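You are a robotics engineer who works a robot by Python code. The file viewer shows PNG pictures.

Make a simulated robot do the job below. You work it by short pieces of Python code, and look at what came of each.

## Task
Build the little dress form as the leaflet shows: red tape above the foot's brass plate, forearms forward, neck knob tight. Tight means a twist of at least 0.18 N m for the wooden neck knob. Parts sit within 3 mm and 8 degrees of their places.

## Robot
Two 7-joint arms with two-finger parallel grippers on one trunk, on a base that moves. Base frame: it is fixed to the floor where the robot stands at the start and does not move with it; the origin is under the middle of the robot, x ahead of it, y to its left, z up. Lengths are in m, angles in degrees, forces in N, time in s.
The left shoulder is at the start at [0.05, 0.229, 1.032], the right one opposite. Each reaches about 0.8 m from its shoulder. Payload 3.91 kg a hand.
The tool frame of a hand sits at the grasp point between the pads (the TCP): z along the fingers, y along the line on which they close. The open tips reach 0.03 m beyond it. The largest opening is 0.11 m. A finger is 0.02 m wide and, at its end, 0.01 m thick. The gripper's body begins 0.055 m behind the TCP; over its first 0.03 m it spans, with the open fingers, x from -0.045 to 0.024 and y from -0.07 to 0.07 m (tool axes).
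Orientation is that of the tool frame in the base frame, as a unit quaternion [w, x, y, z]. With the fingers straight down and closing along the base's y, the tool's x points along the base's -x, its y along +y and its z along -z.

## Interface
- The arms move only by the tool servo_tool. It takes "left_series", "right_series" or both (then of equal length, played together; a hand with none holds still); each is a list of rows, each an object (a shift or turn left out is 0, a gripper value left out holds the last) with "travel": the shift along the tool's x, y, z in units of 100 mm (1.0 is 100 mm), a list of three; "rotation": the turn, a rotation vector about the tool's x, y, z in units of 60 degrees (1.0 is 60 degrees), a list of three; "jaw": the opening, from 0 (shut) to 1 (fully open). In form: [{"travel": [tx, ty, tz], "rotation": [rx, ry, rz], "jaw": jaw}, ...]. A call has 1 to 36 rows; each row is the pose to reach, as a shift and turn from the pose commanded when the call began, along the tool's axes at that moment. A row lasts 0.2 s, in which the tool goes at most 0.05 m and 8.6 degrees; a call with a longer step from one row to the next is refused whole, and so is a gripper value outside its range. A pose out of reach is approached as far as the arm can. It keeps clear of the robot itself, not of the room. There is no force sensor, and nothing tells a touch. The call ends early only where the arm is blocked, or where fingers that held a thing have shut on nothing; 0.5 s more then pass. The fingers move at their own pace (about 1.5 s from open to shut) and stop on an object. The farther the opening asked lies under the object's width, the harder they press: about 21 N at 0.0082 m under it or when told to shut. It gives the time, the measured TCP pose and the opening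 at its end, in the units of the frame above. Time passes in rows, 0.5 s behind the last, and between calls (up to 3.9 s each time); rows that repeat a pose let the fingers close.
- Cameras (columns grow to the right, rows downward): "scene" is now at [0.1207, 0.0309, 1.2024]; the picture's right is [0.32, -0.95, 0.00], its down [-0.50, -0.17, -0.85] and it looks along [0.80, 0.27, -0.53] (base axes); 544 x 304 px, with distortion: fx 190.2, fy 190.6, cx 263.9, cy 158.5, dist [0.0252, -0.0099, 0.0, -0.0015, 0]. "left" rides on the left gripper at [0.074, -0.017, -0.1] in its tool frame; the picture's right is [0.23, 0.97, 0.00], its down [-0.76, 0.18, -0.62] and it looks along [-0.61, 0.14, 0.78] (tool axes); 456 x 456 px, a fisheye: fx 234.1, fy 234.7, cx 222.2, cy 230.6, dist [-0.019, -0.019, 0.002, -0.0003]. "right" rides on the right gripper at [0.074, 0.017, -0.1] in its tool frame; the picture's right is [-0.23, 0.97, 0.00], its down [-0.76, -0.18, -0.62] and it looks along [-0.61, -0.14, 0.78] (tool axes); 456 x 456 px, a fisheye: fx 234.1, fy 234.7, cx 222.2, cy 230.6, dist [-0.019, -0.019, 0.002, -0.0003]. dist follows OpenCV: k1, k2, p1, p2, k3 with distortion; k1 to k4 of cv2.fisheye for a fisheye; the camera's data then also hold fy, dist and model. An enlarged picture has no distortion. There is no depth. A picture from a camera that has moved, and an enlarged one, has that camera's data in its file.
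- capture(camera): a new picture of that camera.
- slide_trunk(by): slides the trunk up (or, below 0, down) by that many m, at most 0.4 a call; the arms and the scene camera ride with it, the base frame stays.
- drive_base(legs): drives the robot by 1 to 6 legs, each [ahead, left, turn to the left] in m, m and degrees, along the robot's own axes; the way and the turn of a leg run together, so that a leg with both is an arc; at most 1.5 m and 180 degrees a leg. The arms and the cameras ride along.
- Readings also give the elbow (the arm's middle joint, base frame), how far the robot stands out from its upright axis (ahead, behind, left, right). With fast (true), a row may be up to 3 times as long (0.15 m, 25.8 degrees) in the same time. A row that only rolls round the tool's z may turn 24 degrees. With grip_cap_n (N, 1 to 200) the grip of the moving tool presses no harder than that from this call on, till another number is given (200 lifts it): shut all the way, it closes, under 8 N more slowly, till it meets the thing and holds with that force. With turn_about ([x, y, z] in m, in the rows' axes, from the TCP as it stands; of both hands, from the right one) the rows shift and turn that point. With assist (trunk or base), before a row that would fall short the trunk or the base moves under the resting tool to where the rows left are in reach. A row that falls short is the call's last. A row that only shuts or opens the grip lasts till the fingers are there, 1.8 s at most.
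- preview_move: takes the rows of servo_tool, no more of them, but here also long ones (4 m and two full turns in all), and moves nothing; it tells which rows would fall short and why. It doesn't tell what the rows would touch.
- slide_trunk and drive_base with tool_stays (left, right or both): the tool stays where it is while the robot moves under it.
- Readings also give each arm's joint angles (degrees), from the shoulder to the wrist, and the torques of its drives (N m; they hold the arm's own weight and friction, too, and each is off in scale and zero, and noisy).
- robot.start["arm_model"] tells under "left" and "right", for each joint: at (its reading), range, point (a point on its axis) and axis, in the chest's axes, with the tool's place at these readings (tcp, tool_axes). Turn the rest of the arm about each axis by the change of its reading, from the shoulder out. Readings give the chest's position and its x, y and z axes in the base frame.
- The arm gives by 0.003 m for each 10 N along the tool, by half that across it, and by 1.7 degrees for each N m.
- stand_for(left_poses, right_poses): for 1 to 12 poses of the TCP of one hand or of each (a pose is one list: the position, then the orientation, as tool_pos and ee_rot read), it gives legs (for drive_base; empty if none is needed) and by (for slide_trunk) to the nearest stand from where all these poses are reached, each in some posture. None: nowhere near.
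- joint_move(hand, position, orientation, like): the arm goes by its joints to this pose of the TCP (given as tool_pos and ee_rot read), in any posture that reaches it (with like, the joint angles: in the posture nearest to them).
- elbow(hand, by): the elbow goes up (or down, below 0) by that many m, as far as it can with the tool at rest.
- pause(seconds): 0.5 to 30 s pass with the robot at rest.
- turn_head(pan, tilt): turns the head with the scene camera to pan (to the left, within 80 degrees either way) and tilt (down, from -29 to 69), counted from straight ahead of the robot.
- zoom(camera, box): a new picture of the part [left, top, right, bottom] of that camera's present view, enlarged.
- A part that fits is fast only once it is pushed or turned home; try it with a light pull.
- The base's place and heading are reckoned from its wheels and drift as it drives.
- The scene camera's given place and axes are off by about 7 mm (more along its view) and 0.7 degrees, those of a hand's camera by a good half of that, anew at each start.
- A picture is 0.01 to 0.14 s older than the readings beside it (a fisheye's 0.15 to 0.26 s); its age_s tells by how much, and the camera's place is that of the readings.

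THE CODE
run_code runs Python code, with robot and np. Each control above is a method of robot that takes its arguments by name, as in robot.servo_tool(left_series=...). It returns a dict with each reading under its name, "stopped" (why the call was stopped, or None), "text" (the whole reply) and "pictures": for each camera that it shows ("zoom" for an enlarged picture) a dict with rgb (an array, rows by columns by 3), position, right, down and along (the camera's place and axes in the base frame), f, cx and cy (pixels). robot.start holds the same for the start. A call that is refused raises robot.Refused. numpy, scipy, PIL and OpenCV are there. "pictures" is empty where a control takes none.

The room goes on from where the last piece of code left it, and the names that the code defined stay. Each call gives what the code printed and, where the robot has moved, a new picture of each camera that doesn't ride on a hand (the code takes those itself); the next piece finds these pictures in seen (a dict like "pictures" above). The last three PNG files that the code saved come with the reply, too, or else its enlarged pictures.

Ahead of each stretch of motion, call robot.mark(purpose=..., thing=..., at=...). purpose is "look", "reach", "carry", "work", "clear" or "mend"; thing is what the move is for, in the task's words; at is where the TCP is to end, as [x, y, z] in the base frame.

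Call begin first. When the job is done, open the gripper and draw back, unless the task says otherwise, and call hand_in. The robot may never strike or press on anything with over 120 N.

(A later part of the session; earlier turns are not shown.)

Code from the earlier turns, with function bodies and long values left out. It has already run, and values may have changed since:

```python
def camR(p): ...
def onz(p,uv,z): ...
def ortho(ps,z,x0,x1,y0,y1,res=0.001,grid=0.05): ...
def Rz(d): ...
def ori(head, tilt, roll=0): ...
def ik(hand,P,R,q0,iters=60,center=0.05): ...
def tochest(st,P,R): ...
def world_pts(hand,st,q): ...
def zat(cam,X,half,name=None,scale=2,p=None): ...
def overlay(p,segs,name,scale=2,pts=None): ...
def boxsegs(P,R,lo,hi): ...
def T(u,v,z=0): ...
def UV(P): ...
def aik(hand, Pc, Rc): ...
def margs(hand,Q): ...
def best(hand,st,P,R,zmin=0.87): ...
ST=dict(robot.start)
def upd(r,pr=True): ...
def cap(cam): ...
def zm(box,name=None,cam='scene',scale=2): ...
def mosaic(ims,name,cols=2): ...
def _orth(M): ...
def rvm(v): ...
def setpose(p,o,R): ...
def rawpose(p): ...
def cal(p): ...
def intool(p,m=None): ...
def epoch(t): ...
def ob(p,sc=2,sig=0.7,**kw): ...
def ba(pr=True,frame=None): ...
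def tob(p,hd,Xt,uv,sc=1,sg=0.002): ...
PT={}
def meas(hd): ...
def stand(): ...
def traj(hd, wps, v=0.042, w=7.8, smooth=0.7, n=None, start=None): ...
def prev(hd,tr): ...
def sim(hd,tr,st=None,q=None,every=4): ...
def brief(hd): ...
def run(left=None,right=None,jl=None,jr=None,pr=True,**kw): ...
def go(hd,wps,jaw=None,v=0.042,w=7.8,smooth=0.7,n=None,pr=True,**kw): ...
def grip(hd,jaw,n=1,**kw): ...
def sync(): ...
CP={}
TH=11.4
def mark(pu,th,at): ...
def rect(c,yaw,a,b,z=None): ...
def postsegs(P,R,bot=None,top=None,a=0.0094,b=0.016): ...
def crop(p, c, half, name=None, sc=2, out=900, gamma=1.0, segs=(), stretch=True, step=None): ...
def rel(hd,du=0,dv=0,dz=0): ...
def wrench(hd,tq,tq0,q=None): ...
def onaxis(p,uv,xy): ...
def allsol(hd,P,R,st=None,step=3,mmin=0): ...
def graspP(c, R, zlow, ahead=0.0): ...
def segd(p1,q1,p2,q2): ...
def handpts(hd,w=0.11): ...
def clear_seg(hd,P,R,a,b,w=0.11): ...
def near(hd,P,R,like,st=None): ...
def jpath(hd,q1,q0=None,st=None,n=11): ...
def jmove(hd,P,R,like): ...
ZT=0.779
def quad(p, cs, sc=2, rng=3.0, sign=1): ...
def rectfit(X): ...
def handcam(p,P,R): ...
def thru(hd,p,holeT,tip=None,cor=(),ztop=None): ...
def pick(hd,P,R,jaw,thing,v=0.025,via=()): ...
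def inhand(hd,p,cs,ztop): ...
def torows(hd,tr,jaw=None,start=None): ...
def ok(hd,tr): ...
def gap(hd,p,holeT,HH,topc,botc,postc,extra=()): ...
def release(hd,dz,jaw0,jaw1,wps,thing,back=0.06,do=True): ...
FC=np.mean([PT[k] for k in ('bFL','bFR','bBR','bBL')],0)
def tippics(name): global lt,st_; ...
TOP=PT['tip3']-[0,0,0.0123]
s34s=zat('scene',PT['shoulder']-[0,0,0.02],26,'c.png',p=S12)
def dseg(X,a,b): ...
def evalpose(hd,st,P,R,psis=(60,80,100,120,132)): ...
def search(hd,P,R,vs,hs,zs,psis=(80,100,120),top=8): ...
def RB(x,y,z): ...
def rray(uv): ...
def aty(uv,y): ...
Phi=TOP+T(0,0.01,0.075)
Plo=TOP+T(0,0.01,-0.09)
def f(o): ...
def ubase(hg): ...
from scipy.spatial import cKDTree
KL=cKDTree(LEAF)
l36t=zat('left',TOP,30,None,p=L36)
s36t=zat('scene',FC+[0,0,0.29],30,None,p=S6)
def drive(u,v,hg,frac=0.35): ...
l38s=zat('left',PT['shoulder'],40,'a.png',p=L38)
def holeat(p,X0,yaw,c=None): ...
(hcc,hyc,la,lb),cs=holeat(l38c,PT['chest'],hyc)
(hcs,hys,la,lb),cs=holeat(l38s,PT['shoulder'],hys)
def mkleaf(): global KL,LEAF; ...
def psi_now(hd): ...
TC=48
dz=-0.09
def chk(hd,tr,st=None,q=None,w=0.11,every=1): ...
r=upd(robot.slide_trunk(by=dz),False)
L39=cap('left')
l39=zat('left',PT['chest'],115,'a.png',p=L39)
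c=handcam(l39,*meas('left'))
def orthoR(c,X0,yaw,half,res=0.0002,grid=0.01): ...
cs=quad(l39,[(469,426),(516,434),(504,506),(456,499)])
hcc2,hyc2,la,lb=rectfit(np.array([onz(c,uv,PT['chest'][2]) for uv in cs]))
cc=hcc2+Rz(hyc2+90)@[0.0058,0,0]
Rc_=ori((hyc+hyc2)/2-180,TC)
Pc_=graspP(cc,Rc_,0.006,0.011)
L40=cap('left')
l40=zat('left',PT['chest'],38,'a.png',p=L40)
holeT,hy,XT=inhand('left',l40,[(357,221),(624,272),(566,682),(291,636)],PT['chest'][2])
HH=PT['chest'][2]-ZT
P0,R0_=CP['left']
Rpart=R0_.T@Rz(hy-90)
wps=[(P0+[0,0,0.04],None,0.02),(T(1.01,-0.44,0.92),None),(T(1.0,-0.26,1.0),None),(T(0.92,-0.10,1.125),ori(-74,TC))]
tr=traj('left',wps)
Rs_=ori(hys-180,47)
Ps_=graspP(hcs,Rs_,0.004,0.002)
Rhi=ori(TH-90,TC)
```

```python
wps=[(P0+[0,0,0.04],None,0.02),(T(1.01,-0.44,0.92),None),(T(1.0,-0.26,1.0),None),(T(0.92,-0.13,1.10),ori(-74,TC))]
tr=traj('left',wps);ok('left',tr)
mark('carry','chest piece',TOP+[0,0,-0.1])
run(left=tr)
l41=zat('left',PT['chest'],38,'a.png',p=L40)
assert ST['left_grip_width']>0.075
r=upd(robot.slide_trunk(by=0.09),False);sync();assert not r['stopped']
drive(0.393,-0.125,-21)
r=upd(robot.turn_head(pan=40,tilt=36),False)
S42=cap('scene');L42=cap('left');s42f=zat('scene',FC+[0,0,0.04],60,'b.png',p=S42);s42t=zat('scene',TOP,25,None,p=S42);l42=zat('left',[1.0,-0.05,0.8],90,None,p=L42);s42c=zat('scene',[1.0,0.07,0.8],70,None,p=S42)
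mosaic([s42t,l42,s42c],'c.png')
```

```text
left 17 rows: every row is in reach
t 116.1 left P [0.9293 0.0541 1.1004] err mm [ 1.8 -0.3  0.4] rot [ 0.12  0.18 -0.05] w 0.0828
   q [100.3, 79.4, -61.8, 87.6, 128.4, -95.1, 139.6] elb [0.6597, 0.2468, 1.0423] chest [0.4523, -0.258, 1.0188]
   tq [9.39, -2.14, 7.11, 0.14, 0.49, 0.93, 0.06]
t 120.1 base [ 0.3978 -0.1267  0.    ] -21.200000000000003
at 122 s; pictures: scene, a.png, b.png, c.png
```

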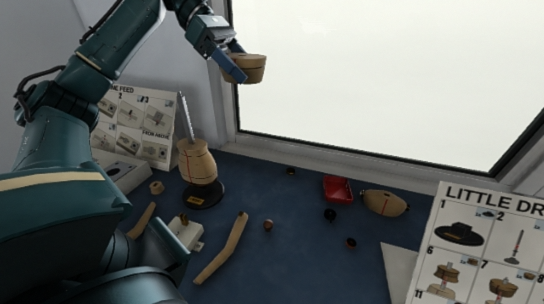

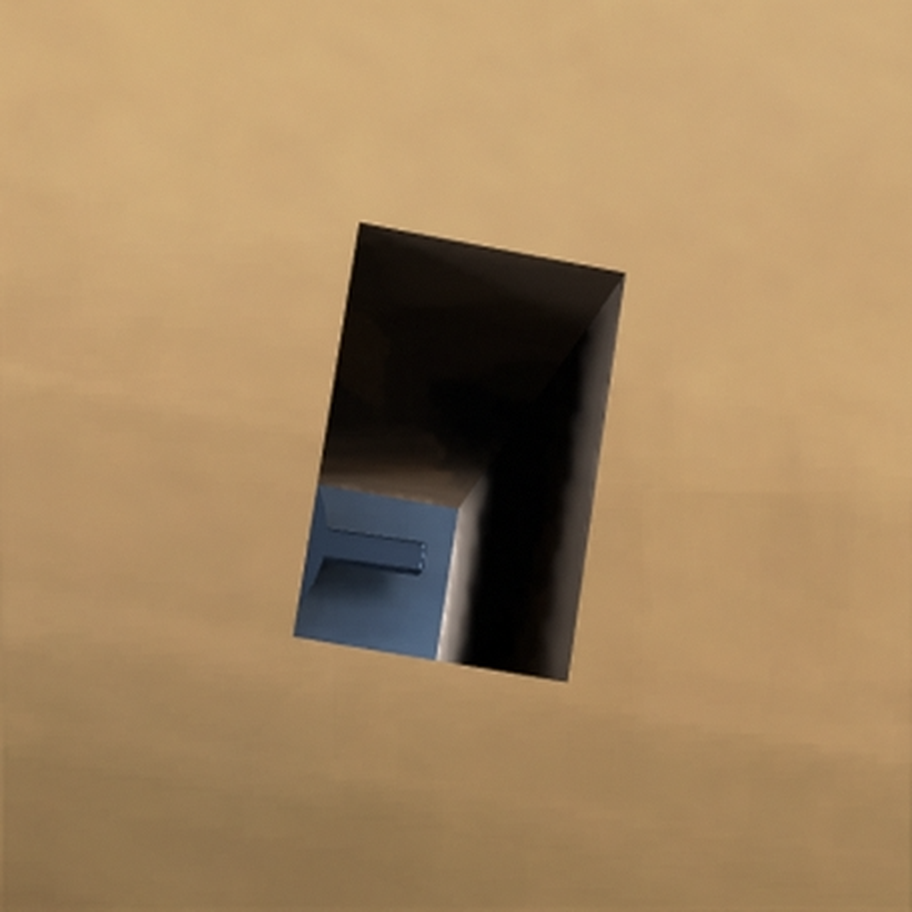

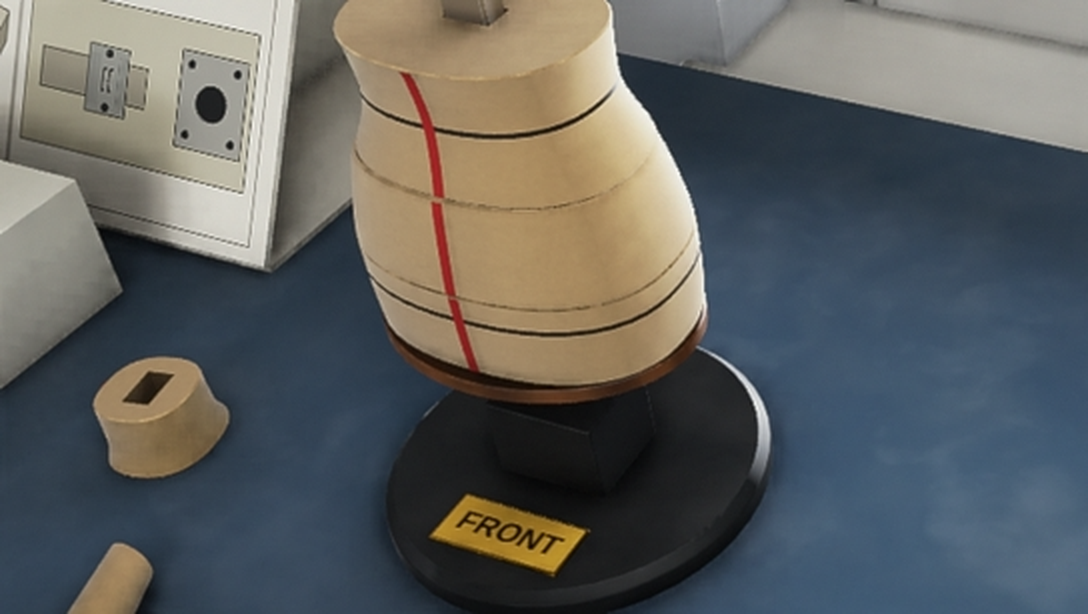

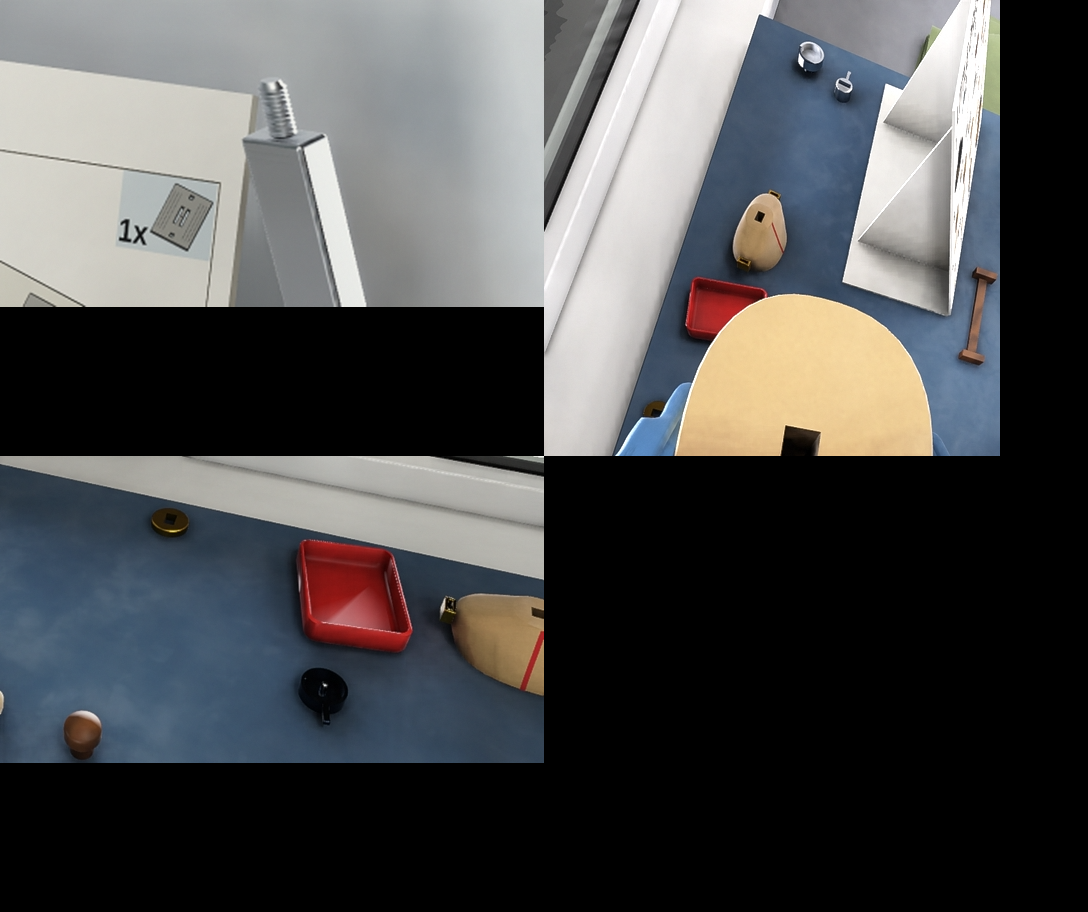

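```python
ob(l36t,1,tip4=(229.5,211),bobbin=(240,30));ob(s36t,1,tip4=(781-544,60));ob(s42t,1,tip4=(272,80))
ob(s42f,pFL=(428,537),pFR=(555,576),pBR=(589,531),pBL=(466,493),neck=(149,387),feed=(268,271));ob(s42c,1,collar=(170.5,519.5-456))
ob(l42,1,shoulder=(760.5-544,216),leafB=(843-544,282))
ba();print(UV(PT['tip4']));TOP=PT['tip4']-[0,0,0.0123]
def footyaw():
    d=PT['pFL']+PT['pBL']-PT['pFR']-PT['pBR'];return np.degrees(np.arctan2(d[1],d[0]))-90
FY=footyaw();print(FY);FC=np.mean([PT[k] for k in ('bFL','bFR','bBR','bBL')],0);POST=(FC,FC+[0,0,0.305]);print(UV(FC))
Rp=Rz(FY)@Rpart.T;Pp=TOP+T(0,0,0.0123+HH+0.002)-Rp@holeT
tr=traj('left',[(Pp+[0,0,0.014],Rp,0.03),(Pp,Rp,0.01)]);prev('left',tr+[(Pp-[0,0,z],Rp) for z in (0.04,0.08,0.12,0.15)]);sim('left',tr,every=2)
```

```text
scene [-0.1805  1.6034  0.2882] [-0.0253  0.4868 -0.6307]
left [-0.7681 -0.6037  0.1296] [-0.4257  0.0119  0.5789]
right [-4.5788 -2.951   1.1636] [-0.0236  0.0312  0.1145]
epochs [[-0.0037  0.0036  0.0042]
 [-0.0012  0.0059  0.0041]
 [ 0.0001  0.0026  0.0017]
 [ 0.0013 -0.0023 -0.0011]
 [-0.     -0.     -0.    ]] finger [-0.0001 -0.0017] rms 1.0787944331110344
bad [('hFR', 'right', 5.2, np.float64(6.1)), ('hFR', 'scene', 5.2, np.float64(6.5)), ('right', 'right', 10.4, np.float64(3.3))]
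[0.8885 0.2336 1.1271]
11.185902170699265
[0.8875 0.2338 0.8245]
left 13 rows: every row is in reach
0 [103.  81. -65.  87. 129. -96. 138.] m 19 e 0.0 elb [0.62 0.46 1.13]
2 [ 103.   86.  -65.   84.  132. -102.  132.] m 13 e 0.0 elb [0.59 0.47 1.13]
4 [ 103.   89.  -64.   80.  132. -109.  126.] m 6 e 0.0 elb [0.57 0.47 1.12]
6 [  73.   93.  -35.   75.  134. -113.  119.] m 2 e 0.0 elb [0.56 0.48 1.12]
8 [  71.   95.  -37.   76.  136. -111.  116.] m 4 e 0.0 elb [0.55 0.48 1.13]
at 122 s; pictures: scene
```

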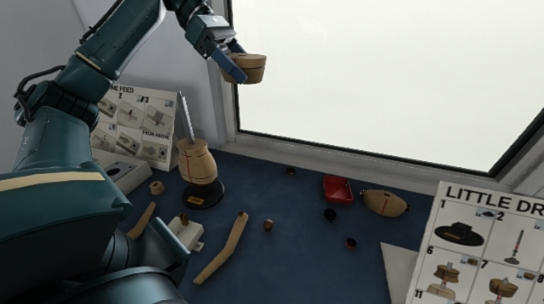

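```python
run(left=tr)
l43=zat('left',PT['chest'],38,'a.png',p=L40);s43=zat('scene',TOP+[0,0,0.02],45,'b.png',p=S42)
```

```text
t 124.0 left P [0.818  0.402  1.1636] err mm [ 0.2 -2.4  0.9] rot [ 0.31  0.19 -0.15] w 0.0828
   q [100.4, 92.8, -62.9, 76.4, 132.7, -112.9, 118.8] elb [0.5538, 0.4777, 1.1181] chest [0.4134, -0.0451, 1.1081]
   tq [5.5, -2.0, 6.49, 1.07, 0.73, 0.65, 0.02]
at 124 s; pictures: scene, a.png, b.png
```

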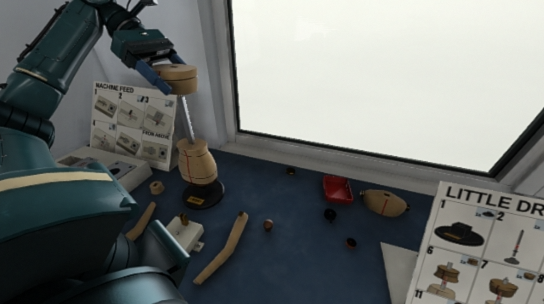

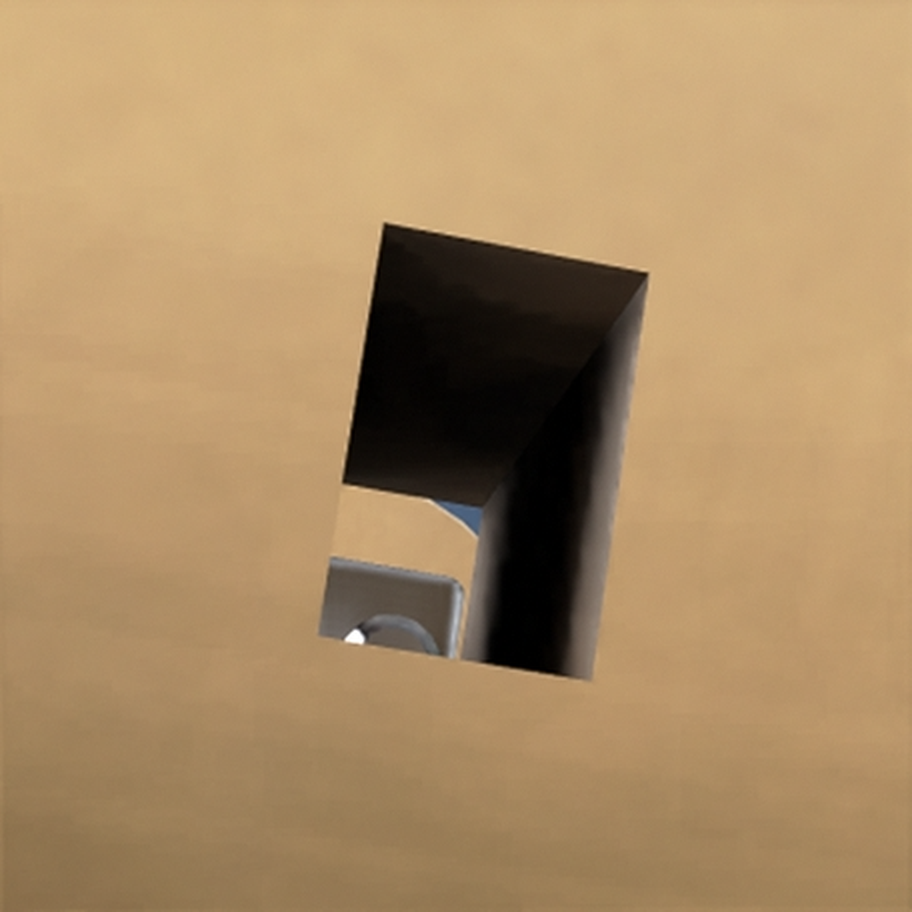

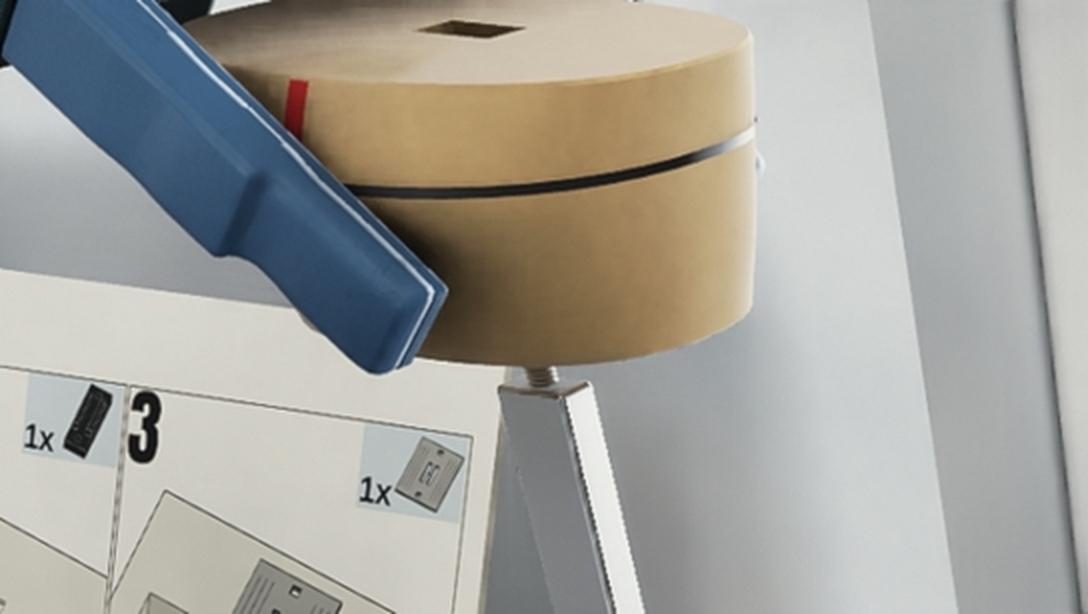

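```python
mv,hh=gap('left',l43,holeT,HH,(649,272),(482,507),(466,577))
go('left',[(rel('left',mv[0]*.8,mv[1]*.6,-2),None,0.004),(rel('left',mv[0]*.8,mv[1]*.6,-12.5),None,0.008)],smooth=0.3)
l44=zat('left',PT['chest'],38,'a.png',p=L40)
```

```text
top corner [-5.6224 -8.5397  0.    ] bottom-top [  0.1266   0.4664 -48.5351] post-bottom [ -1.2928   1.4134 -15.1692]
move [-1.8428  0.8634] height 15.169189925313242
t 125.0 left P [0.8176 0.403  1.1511] err mm [ 1.3 -1.6  0.9] rot [ 0.31  0.19 -0.15] w 0.0828
   q [98.9, 94.6, -64.4, 78.2, 133.5, -110.8, 117.0] elb [0.5472, 0.4811, 1.1148] chest [0.4134, -0.0451, 1.1081]
   tq [4.68, -1.59, 6.99, 0.82, 0.84, 0.59, -0.02]
at 125 s; pictures: scene, a.png
```

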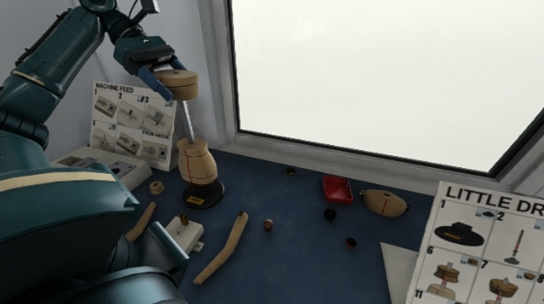

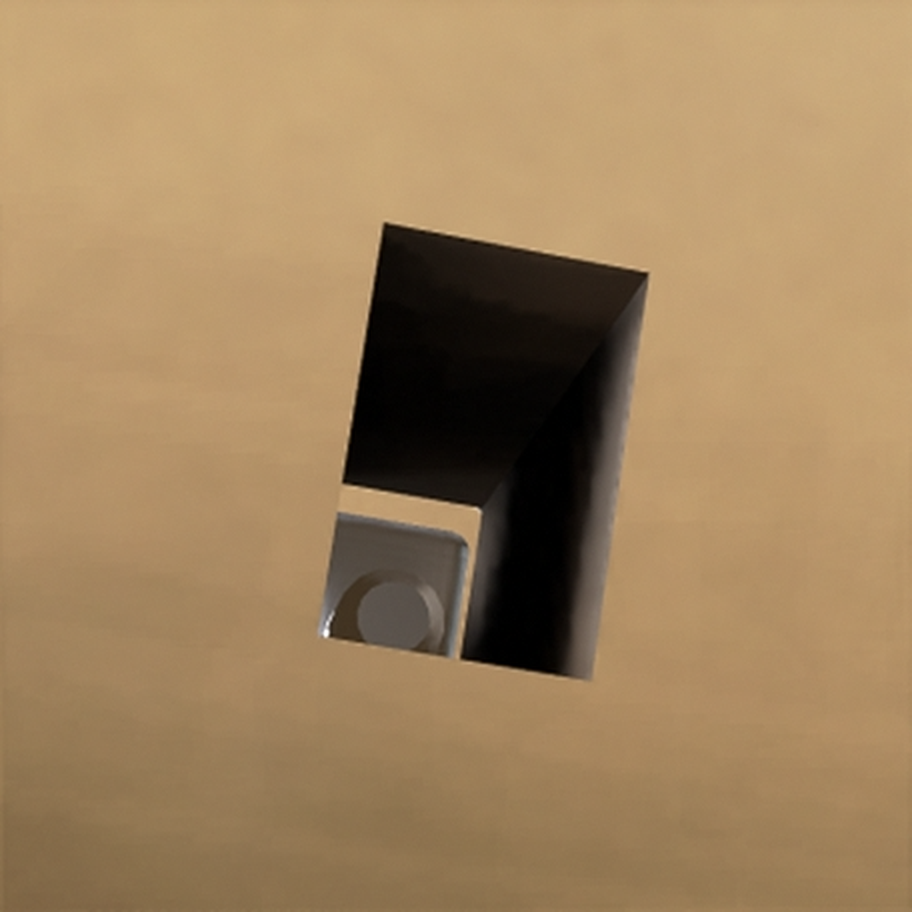

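```python
mv,hh=gap('left',l44,holeT,HH,(649,272),(482,507),(470,534))
tqa=ST['left_joint torques']
go('left',[(rel('left',mv[0]*.75,mv[1]*.75,0),None,0.002),(rel('left',mv[0]*.75,mv[1]*.75,-6.5),None,0.003)],smooth=0.2)
print(wrench('left',ST['left_joint torques'],tqa))
l45=zat('left',PT['chest'],38,'a.png',p=L40)
```

```text
top corner [-5.6224 -8.5397  0.    ] bottom-top [  0.1266   0.4664 -48.5351] post-bottom [ 0.1839  1.1636 -2.6692]
move [-0.3661  0.6136] height 2.6691899253130646
t 125.8 left P [0.8168 0.4036 1.1446] err mm [ 0.9 -1.4  0.9] rot [ 0.31  0.19 -0.15] w 0.0828
   q [98.3, 95.3, -65.0, 78.6, 133.8, -110.1, 116.0] elb [0.5428, 0.4808, 1.1159] chest [0.4134, -0.0451, 1.1081]
   tq [4.5, -1.39, 6.97, 0.7, 0.8, 0.6, -0.05]
[ 0.1355  0.299  -0.0253]
at 126 s; pictures: scene, a.png
```

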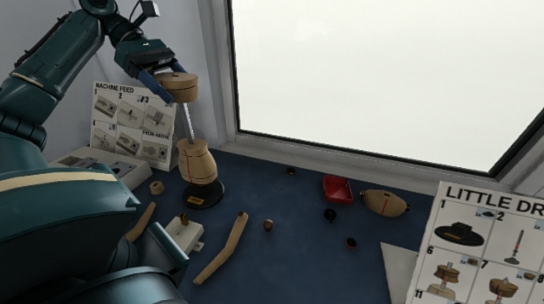

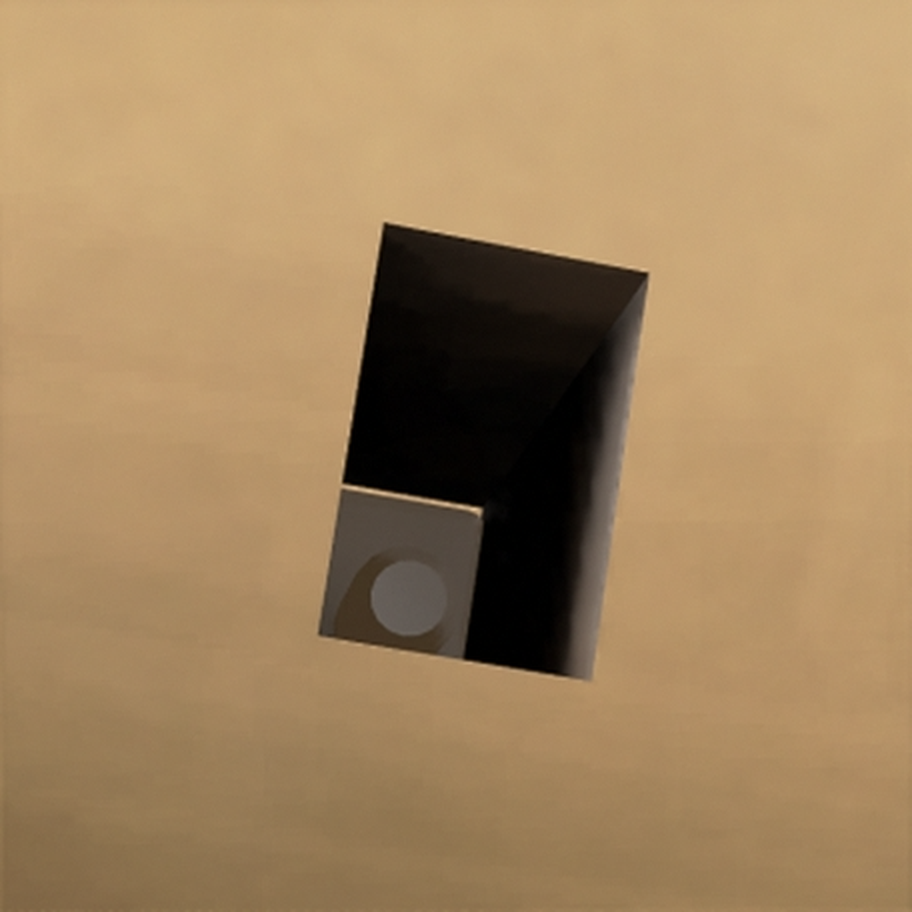

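```python
print('camera to post axis',clear_seg('left',rel('left',0,0,-130),CP['left'][1],TOP-[0,0,0.08],TOP+[0,0,0.0123],0.083))
tr=traj('left',[(rel('left',0,0,-30),None,0.015),(rel('left',0,0,-119),None,0.025),(rel('left',0,0,-129.5),None,0.006)],smooth=0.7);ok('left',tr)
run(left=tr)
s46=zat('scene',TOP-[0,0,0.1],60,'a.png',p=S42)
(hcs,hys,la,lb),cs=holeat(l38s,hcs,hys);hcs=PT['shoulder'].copy()
cS=hcs+Rz(hys+90)@[0.004,0,0];Rs_=ori(hys-180,47);Ps_=graspP(cS,Rs_,0.003,0.002)
for z in (1.108,1.06,1.02): print(z,f(evalpose('left',stand()[:3]+(z,),Ps_,Rs_,(68,88,108))))
print(UV(Ps_))
```

```text
camera to post axis 0.017887315773387532
left 9 rows: every row is in reach
t 127.8 left P [0.8166 0.4018 1.0157] err mm [ 0.7 -3.2  1.5] rot [ 0.34 -0.1  -0.01] w 0.0828
   q [91.7, 104.1, -84.5, 87.2, 136.9, -92.0, 97.8] elb [0.4977, 0.4828, 1.1076] chest [0.4121, -0.0438, 1.1067]
   tq [3.18, -1.06, 7.3, 0.42, 0.51, 0.05, 0.04]
1.108 x
1.06 [18. 18. 18.] 0.189
1.02 [24. 24. 24.] 0.195
[ 1.0357 -0.3324  0.8087]
at 128 s; pictures: scene, a.png
```

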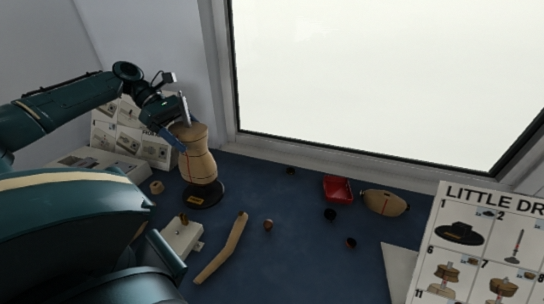

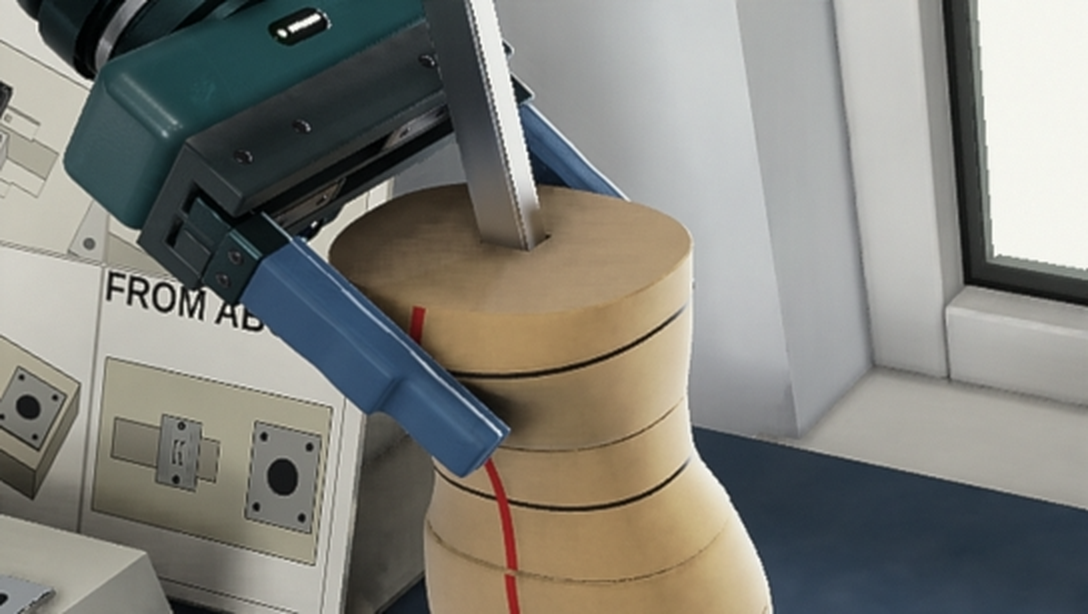

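```python
def formpts(ztop=1.032):
    a=np.linspace(0,2*np.pi,16,endpoint=False);X=[FC*[1,1,0]+T(0.045*np.cos(t),0.058*np.sin(t),z) for t in a for z in np.linspace(0.86,ztop,12)]
    return np.array(X+[FC*[1,1,0]+[0,0,z] for z in np.linspace(ztop,1.128,20)])
FORM=formpts()
def chk2(hd,tr,st=None,q=None,w=0.11,every=1):
    st=st or stand();q=np.array(ST[hd+'_joint angles'] if q is None else q,float);H=handpts(hd,w);KF=cKDTree(FORM)
    for i,(P,R) in enumerate(tr):
        q,e=ik(hd,*tochest(st,P,R),q,iters=14,center=0.03);W=world_pts(hd,st,q);X=H@R.T+P
        if i%every==0 or i==len(tr)-1: print(i,UV(P).round(3),np.round(q),'e',round(e,3),'elb',UV(W[3]).round(2),'arm',round(min(dseg(FORM,W[3],W[5])-0.045,dseg(FORM,W[1],W[3])-0.06),3),'hand',round(KF.query(X)[0].min(),3),'leaf',round(KL.query(X)[0].min(),3))
    return q
P0,R0_=CP['left']
t2=traj('left',[(P0+T(0,0.012,0.03),None,0.025),(P0+T(0,0.005,0.15),None),(T(0.90,0.05,1.18),None),(T(0.99,-0.25,1.10),Rs_),(Ps_+T(0,0.02,0.14),Rs_)]);prev('left',t2);q=chk2('left',t2)
```

```text
left 22 rows: every row is in reach
0 [0.88  0.239 1.023] [ 92. 104. -84.  86. 137. -93.  98.] e 0.0 elb [0.58 0.38 1.11] arm 0.102 hand 0.003 leaf 0.536
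1 [0.88  0.246 1.047] [ 93. 103. -80.  84. 136. -98. 101.] e 0.0 elb [0.59 0.38 1.11] arm 0.115 hand 0.003 leaf 0.543
2 [0.88  0.245 1.085] [  95.  101.  -74.   82.  136. -103.  106.] e 0.0 elb [0.6  0.37 1.11] arm 0.127 hand 0.026 leaf 0.544
3 [0.88  0.243 1.127] [  97.   97.  -67.   79.  134. -108.  112.] e 0.0 elb [0.62 0.37 1.11] arm 0.141 hand 0.047 leaf 0.545
4 [0.881 0.232 1.159] [  99.   93.  -62.   78.  133. -112.  119.] e 0.0 elb [0.63 0.36 1.12] arm 0.146 hand 0.051 leaf 0.539
5 [0.885 0.196 1.168] [  99.   92.  -62.   82.  134. -108.  124.] e 0.0 elb [0.64 0.36 1.12] arm 0.13 hand 0.062 leaf 0.506
6 [0.889 0.154 1.171] [  99.   89.  -62.   87.  134. -102.  129.] e 0.0 elb [0.66 0.35 1.12] arm 0.112 hand 0.057 leaf 0.466
7 [0.893 0.113 1.175] [ 99.  86. -62.  91. 134. -98. 134.] e 0.0 elb [0.67 0.34 1.12] arm 0.097 hand 0.072 leaf 0.427
8 [0.898 0.072 1.178] [ 99.  82. -62.  94. 132. -93. 138.] e 0.0 elb [0.69 0.33 1.13] arm 0.086 hand 0.101 leaf 0.389
9 [0.906 0.031 1.175] [ 98.  77. -63.  95. 130. -89. 141.] e 0.0 elb [0.71 0.32 1.13] arm 0.073 hand 0.127 leaf 0.35
10 [ 0.917 -0.007  1.165] [ 97.  72. -64.  95. 128. -85. 143.] e 0.0 elb [0.73 0.3  1.13] arm 0.058 hand 0.15 leaf 0.311
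11 [ 0.929 -0.046  1.154] [ 97.  67. -66.  94. 125. -82. 144.] e 0.0 elb [0.75 0.28 1.13] arm 0.047 hand 0.172 leaf 0.272
12 [ 0.941 -0.085  1.144] [ 96.  61. -68.  91. 123. -79. 144.] e 0.0 elb [0.77 0.26 1.13] arm 0.04 hand 0.194 leaf 0.233
13 [ 0.952 -0.124  1.134] [ 95.  55. -69.  88. 121. -77. 144.] e 0.0 elb [0.79 0.23 1.13] arm 0.036 hand 0.218 leaf 0.196
14 [ 0.964 -0.163  1.123] [ 95.  48. -71.  83. 119. -75. 144.] e 0.0 elb [0.81 0.19 1.13] arm 0.028 hand 0.248 leaf 0.159
15 [ 0.976 -0.202  1.113] [ 95.  41. -72.  77. 117. -74. 142.] e 0.0 elb [0.82 0.16 1.13] arm 0.039 hand 0.281 leaf 0.126
16 [ 0.987 -0.239  1.1  ] [ 94.  34. -73.  70. 116. -73. 140.] e 0.0 elb [0.83 0.12 1.13] arm 0.061 hand 0.311 leaf 0.099
17 [ 0.999 -0.262  1.072] [ 91.  30. -73.  65. 115. -71. 137.] e 0.0 elb [0.83 0.1  1.12] arm 0.063 hand 0.315 leaf 0.084
18 [ 1.01  -0.277  1.034] [ 88.  27. -74.  60. 114. -69. 133.] e 0.0 elb [0.83 0.08 1.1 ] arm 0.064 hand 0.314 leaf 0.088
19 [ 1.021 -0.292  0.997] [ 85.  23. -74.  54. 113. -67. 129.] e 0.0 elb [0.83 0.06 1.09] arm 0.074 hand 0.318 leaf 0.108
20 [ 1.032 -0.307  0.962] [ 82.  18. -73.  46. 112. -66. 123.] e 0.0 elb [0.83 0.04 1.07] arm 0.093 hand 0.326 leaf 0.12
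21 [ 1.036 -0.312  0.949] [ 81.  16. -72.  42. 112. -66. 121.] e 0.0 elb [0.83 0.03 1.07] arm 0.103 hand 0.33 leaf 0.125
at 128 s; pictures: scene
```

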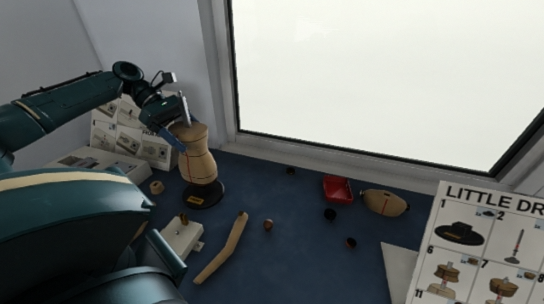

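```python
t2=traj('left',[(P0+T(0,0.012,0.03),None,0.025),(P0+T(0,0.005,0.15),None),(T(0.875,0.12,1.18),None),(T(0.85,-0.12,1.17),None),(T(0.93,-0.26,1.135),Rs_),(Ps_+T(0,0.015,0.13),Rs_)]);ok('left',t2);q=chk2('left',t2[6:],q=[99,89,-62,87,134,-102,129],every=2)
mark('clear','chest piece',t2[-1][0])
run(left=[(P0,R0_)]+t2,jl=0.11)
mark('reach','shoulder piece',Ps_)
P,R=CP['right'];d=KL.query(handpts('right',0.09)@R.T+P+[0,0,-0.07])[0].min();print('right hand to leaflet',d);assert d>0.03
r=upd(robot.slide_trunk(by=-0.07),False);sync();assert not r['stopped']
L47=cap('left');l47=zat('left',PT['shoulder'],110,'a.png',p=L47);S47=cap('scene');s47=zat('scene',PT['shoulder'],50,'b.png',p=S47)
```

```text
left 24 rows: every row is in reach
0 [0.876 0.157 1.175] [  99.   91.  -61.   89.  135. -103.  130.] e 0.0 elb [0.65 0.36 1.12] arm 0.12 hand 0.061 leaf 0.471
2 [0.87  0.076 1.178] [ 99.  86. -61.  99. 134. -93. 140.] e 0.0 elb [0.67 0.35 1.12] arm 0.1 hand 0.098 leaf 0.394
4 [ 0.862 -0.007  1.175] [ 99.  78. -62. 107. 130. -83. 151.] e 0.0 elb [0.7  0.32 1.13] arm 0.091 hand 0.155 leaf 0.318
6 [ 0.853 -0.089  1.171] [101.  68. -65. 110. 124. -75. 162.] e 0.0 elb [0.75 0.28 1.14] arm 0.08 hand 0.208 leaf 0.243
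8 [ 0.875 -0.163  1.159] [101.  55. -70. 103. 118. -71. 163.] e 0.0 elb [0.79 0.23 1.15] arm 0.041 hand 0.253 leaf 0.176
10 [ 0.915 -0.234  1.142] [ 99.  41. -73.  88. 116. -70. 155.] e 0.0 elb [0.82 0.16 1.15] arm 0.044 hand 0.308 leaf 0.109
12 [ 0.954 -0.273  1.091] [ 94.  33. -75.  76. 114. -67. 146.] e 0.0 elb [0.83 0.12 1.13] arm 0.065 hand 0.324 leaf 0.054
14 [ 0.992 -0.294  1.02 ] [ 87.  27. -76.  65. 113. -64. 136.] e 0.0 elb [0.83 0.08 1.1 ] arm 0.062 hand 0.317 leaf 0.073
16 [ 1.029 -0.314  0.951] [ 82.  18. -74.  46. 113. -64. 123.] e 0.0 elb [0.83 0.03 1.07] arm 0.096 hand 0.329 leaf 0.118
17 [ 1.036 -0.317  0.939] [ 81.  15. -73.  41. 113. -65. 120.] e 0.0 elb [0.83 0.02 1.06] arm 0.109 hand 0.334 leaf 0.127
t 133.8 left P [ 1.0774 -0.1091  0.938 ] err mm [-0.6 -2.7 -0.7] rot [0.04 0.06 0.11] w 0.1098
   q [81.2, 15.1, -75.5, 40.8, 114.7, -64.0, 119.5] elb [0.8115, 0.1806, 1.0652] chest [0.412, -0.0444, 1.1076]
   tq [21.34, -0.08, 5.65, 1.67, 0.44, 0.58, 0.1]
right hand to leaflet 0.06560857774015912
at 135 s; pictures: scene, a.png, b.png
```

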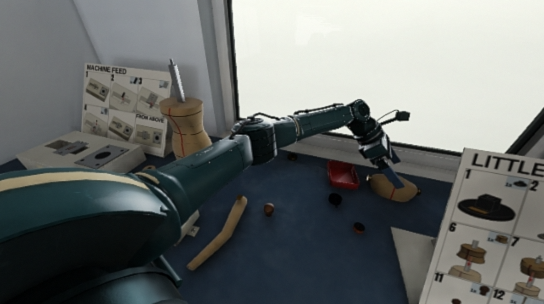

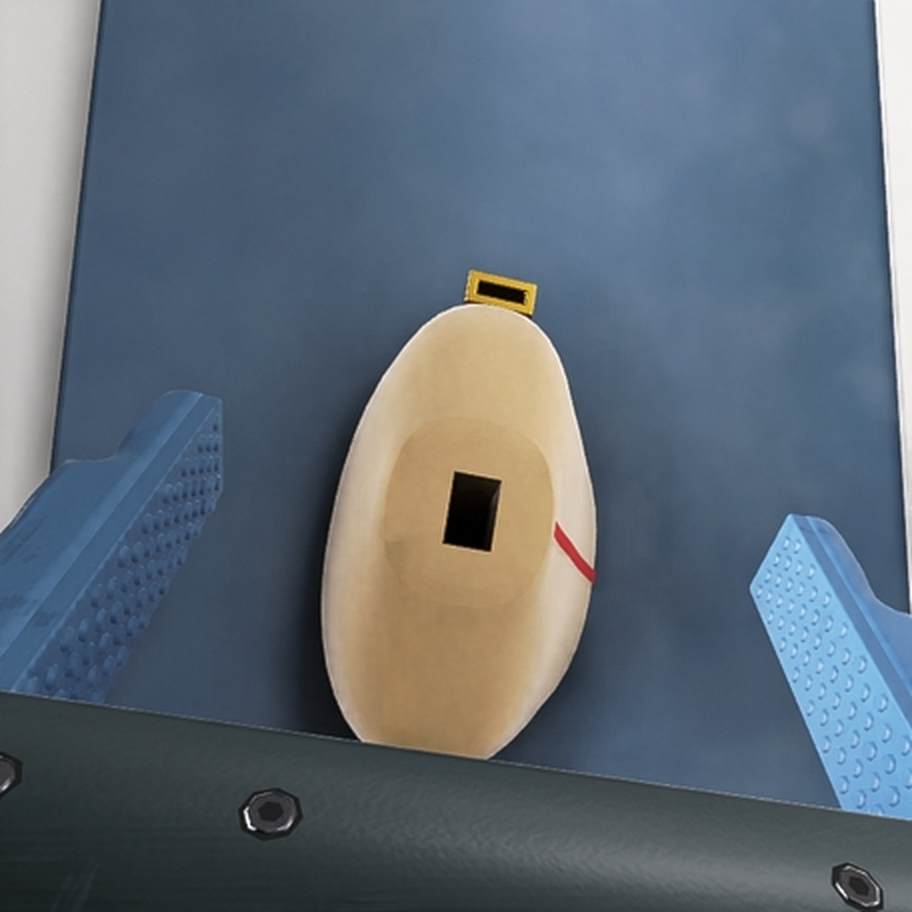

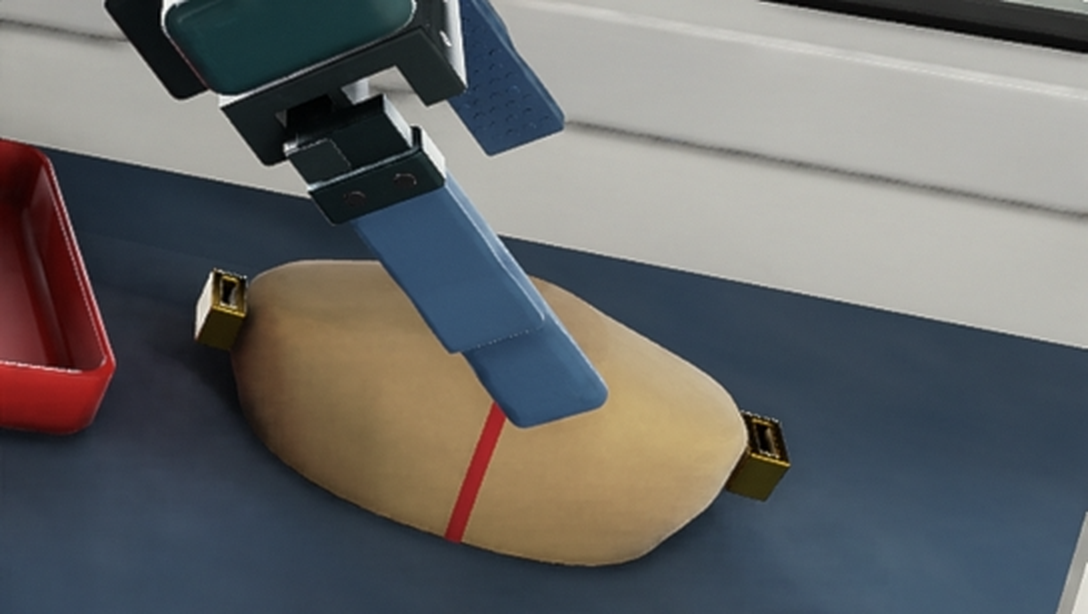

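```python
c=handcam(l47,*meas('left'));cs=quad(l47,[(453,470),(502,479),(491,552),(442,545)]);hcs2,hys2,la,lb=rectfit(np.array([onz(c,uv,PT['shoulder'][2]) for uv in cs]));print(hcs2,hys2,la,lb)
ob(l47,shoulder=(cs.mean(0)+.5)*2-.5,sockR=(501,292.5));ob(s47,sockR=(766,438),sockL=(229,293));ob(l38s,sockR=(689.5,225),sockL=(351,680),shoulder=(521.5,420));ob(s34s,sockR=(797,241),sockL=(257,355));ba(False)
for k in ('sockR','sockL'): print(k,Rz(90-hys2)@(PT[k]-PT['shoulder']))
print(PT['shoulder'])
cS=hcs2+Rz(hys2+90)@[0.003,0,0];Rs_=ori(hys2-180,47);Ps_=graspP(cS,Rs_,0.002,0.002)
pick('left',Ps_,Rs_,0.06,'shoulder piece')
L48=cap('left');l48=zat('left',hcs2,38,'a.png',p=L48);s48=zat('scene',hcs,50,'b.png',p=S47)
```

```text
[ 1.0865 -0.1333  0.8262] 94.56224310577458 0.0171415181405289 0.011041053975465473
sockR [-0.     -0.0661 -0.0195]
sockL [ 0.0023  0.0633 -0.0216]
[ 1.0876 -0.1334  0.8248]
t 137.3 left P [ 1.0804 -0.1178  0.8081] err mm [-2.1  3.   0.4] rot [-0.14 -0.13 -0.18] w 0.0756
   q [75.8, 9.7, -73.5, 31.3, 114.2, -61.9, 111.3] elb [0.8031, 0.1512, 0.9687] chest [0.4123, -0.044, 1.0384]
   tq [19.01, -0.34, 4.13, 1.3, 0.16, 0.51, -0.03]
at 137 s; pictures: scene, a.png, b.png
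```

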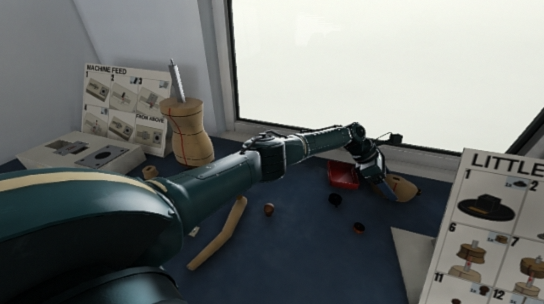

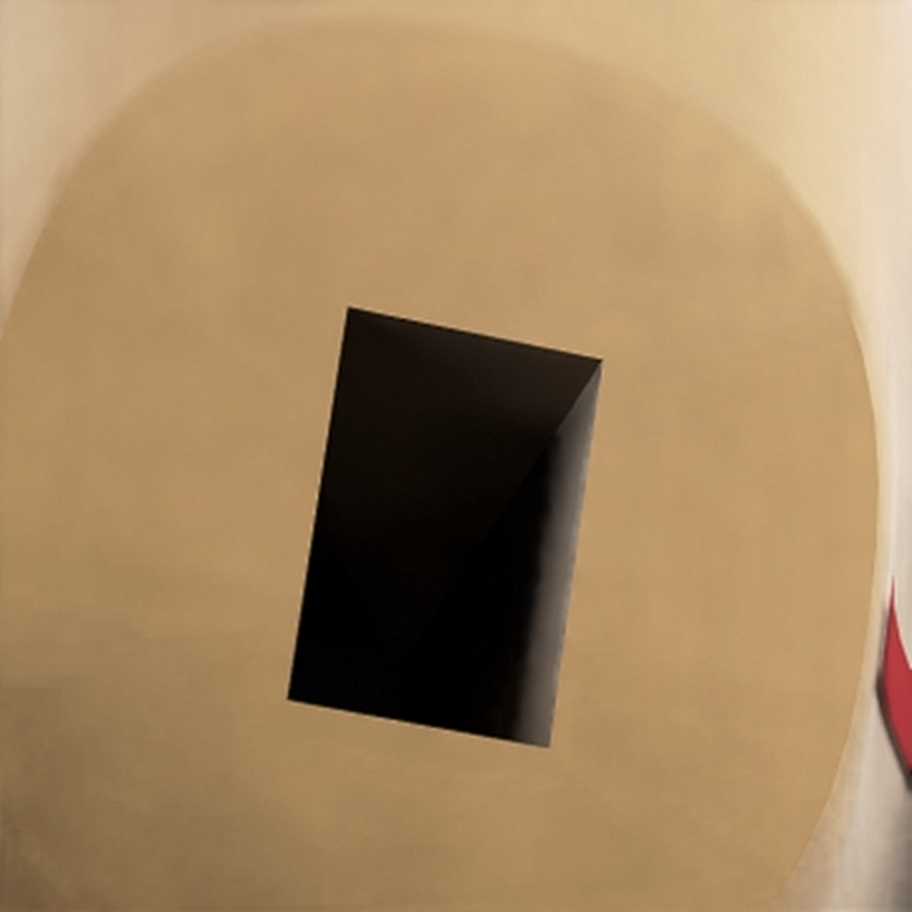

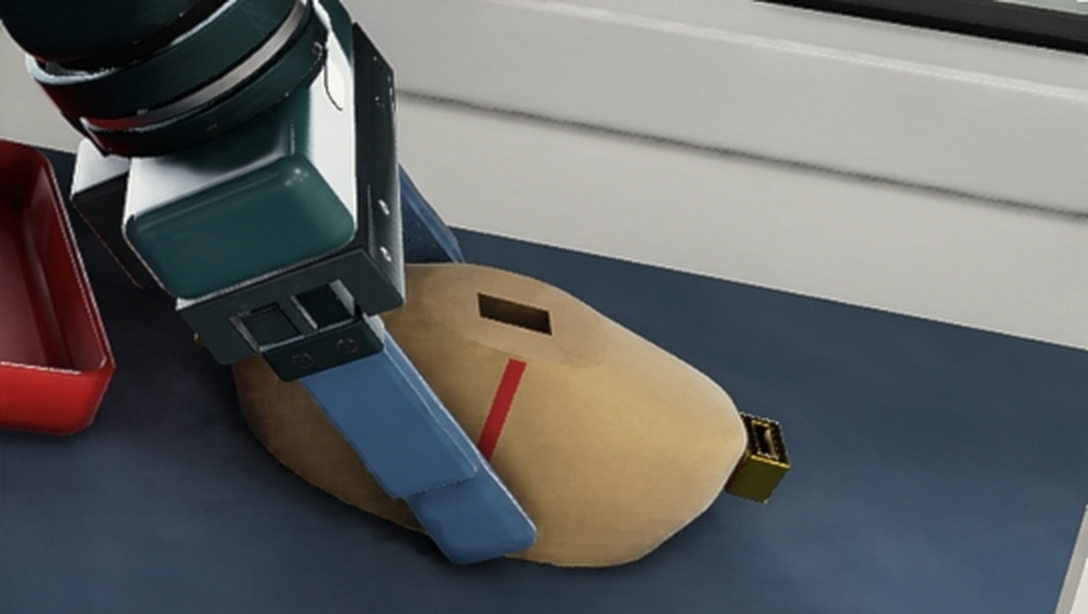

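```python
def inhand2(hd,p,cs,L=(0.01685,0.01085)):
    # depth from the hole's known size
    cs=quad(p,cs);P,R=meas(hd);R=_orth(R+CP[hd][1]);c=handcam(p,P,R);z=P[2]
    for i in range(3):
        hc,hy,la,lb=rectfit(np.array([onz(c,uv,z) for uv in cs]));z=c['position'][2]-(c['position'][2]-z)*(L[0]+L[1])/(la+lb)
    print('hole',hc,hy,la,lb);return R.T@(hc-P),hy,hc[2]-ZT,cs
holeT,hy,HH,cs0=inhand2('left',l48,[(347,306),(603,359),(549,748),(287,699)])
P0,R0_=CP['left'];Rpart=R0_.T@Rz(hy-90)
mark('carry','shoulder piece',TOP+[0,0,-0.055])
go('left',[(P0+[0,0,0.012],None,0.006)],smooth=0.3)
l49=zat('left',hcs2,38,'a.png',p=L48);s49=zat('scene',hcs,50,'b.png',p=S47)
```

```text
hole [ 1.0849 -0.1311  0.8276] 94.71137900563653 0.016832624371892806 0.010867375628107235
t 138.4 left P [ 1.0808 -0.1196  0.8175] err mm [-1.7  1.2 -2.2] rot [-0.11  0.05 -0.17] w 0.0756
   q [76.7, 10.1, -73.5, 32.4, 113.7, -62.4, 112.8] elb [0.8046, 0.1555, 0.9734] chest [0.4126, -0.044, 1.0384]
   tq [21.82, -0.13, 5.47, 1.83, 0.74, 0.42, 0.03]
at 138 s; pictures: scene, a.png, b.png
```

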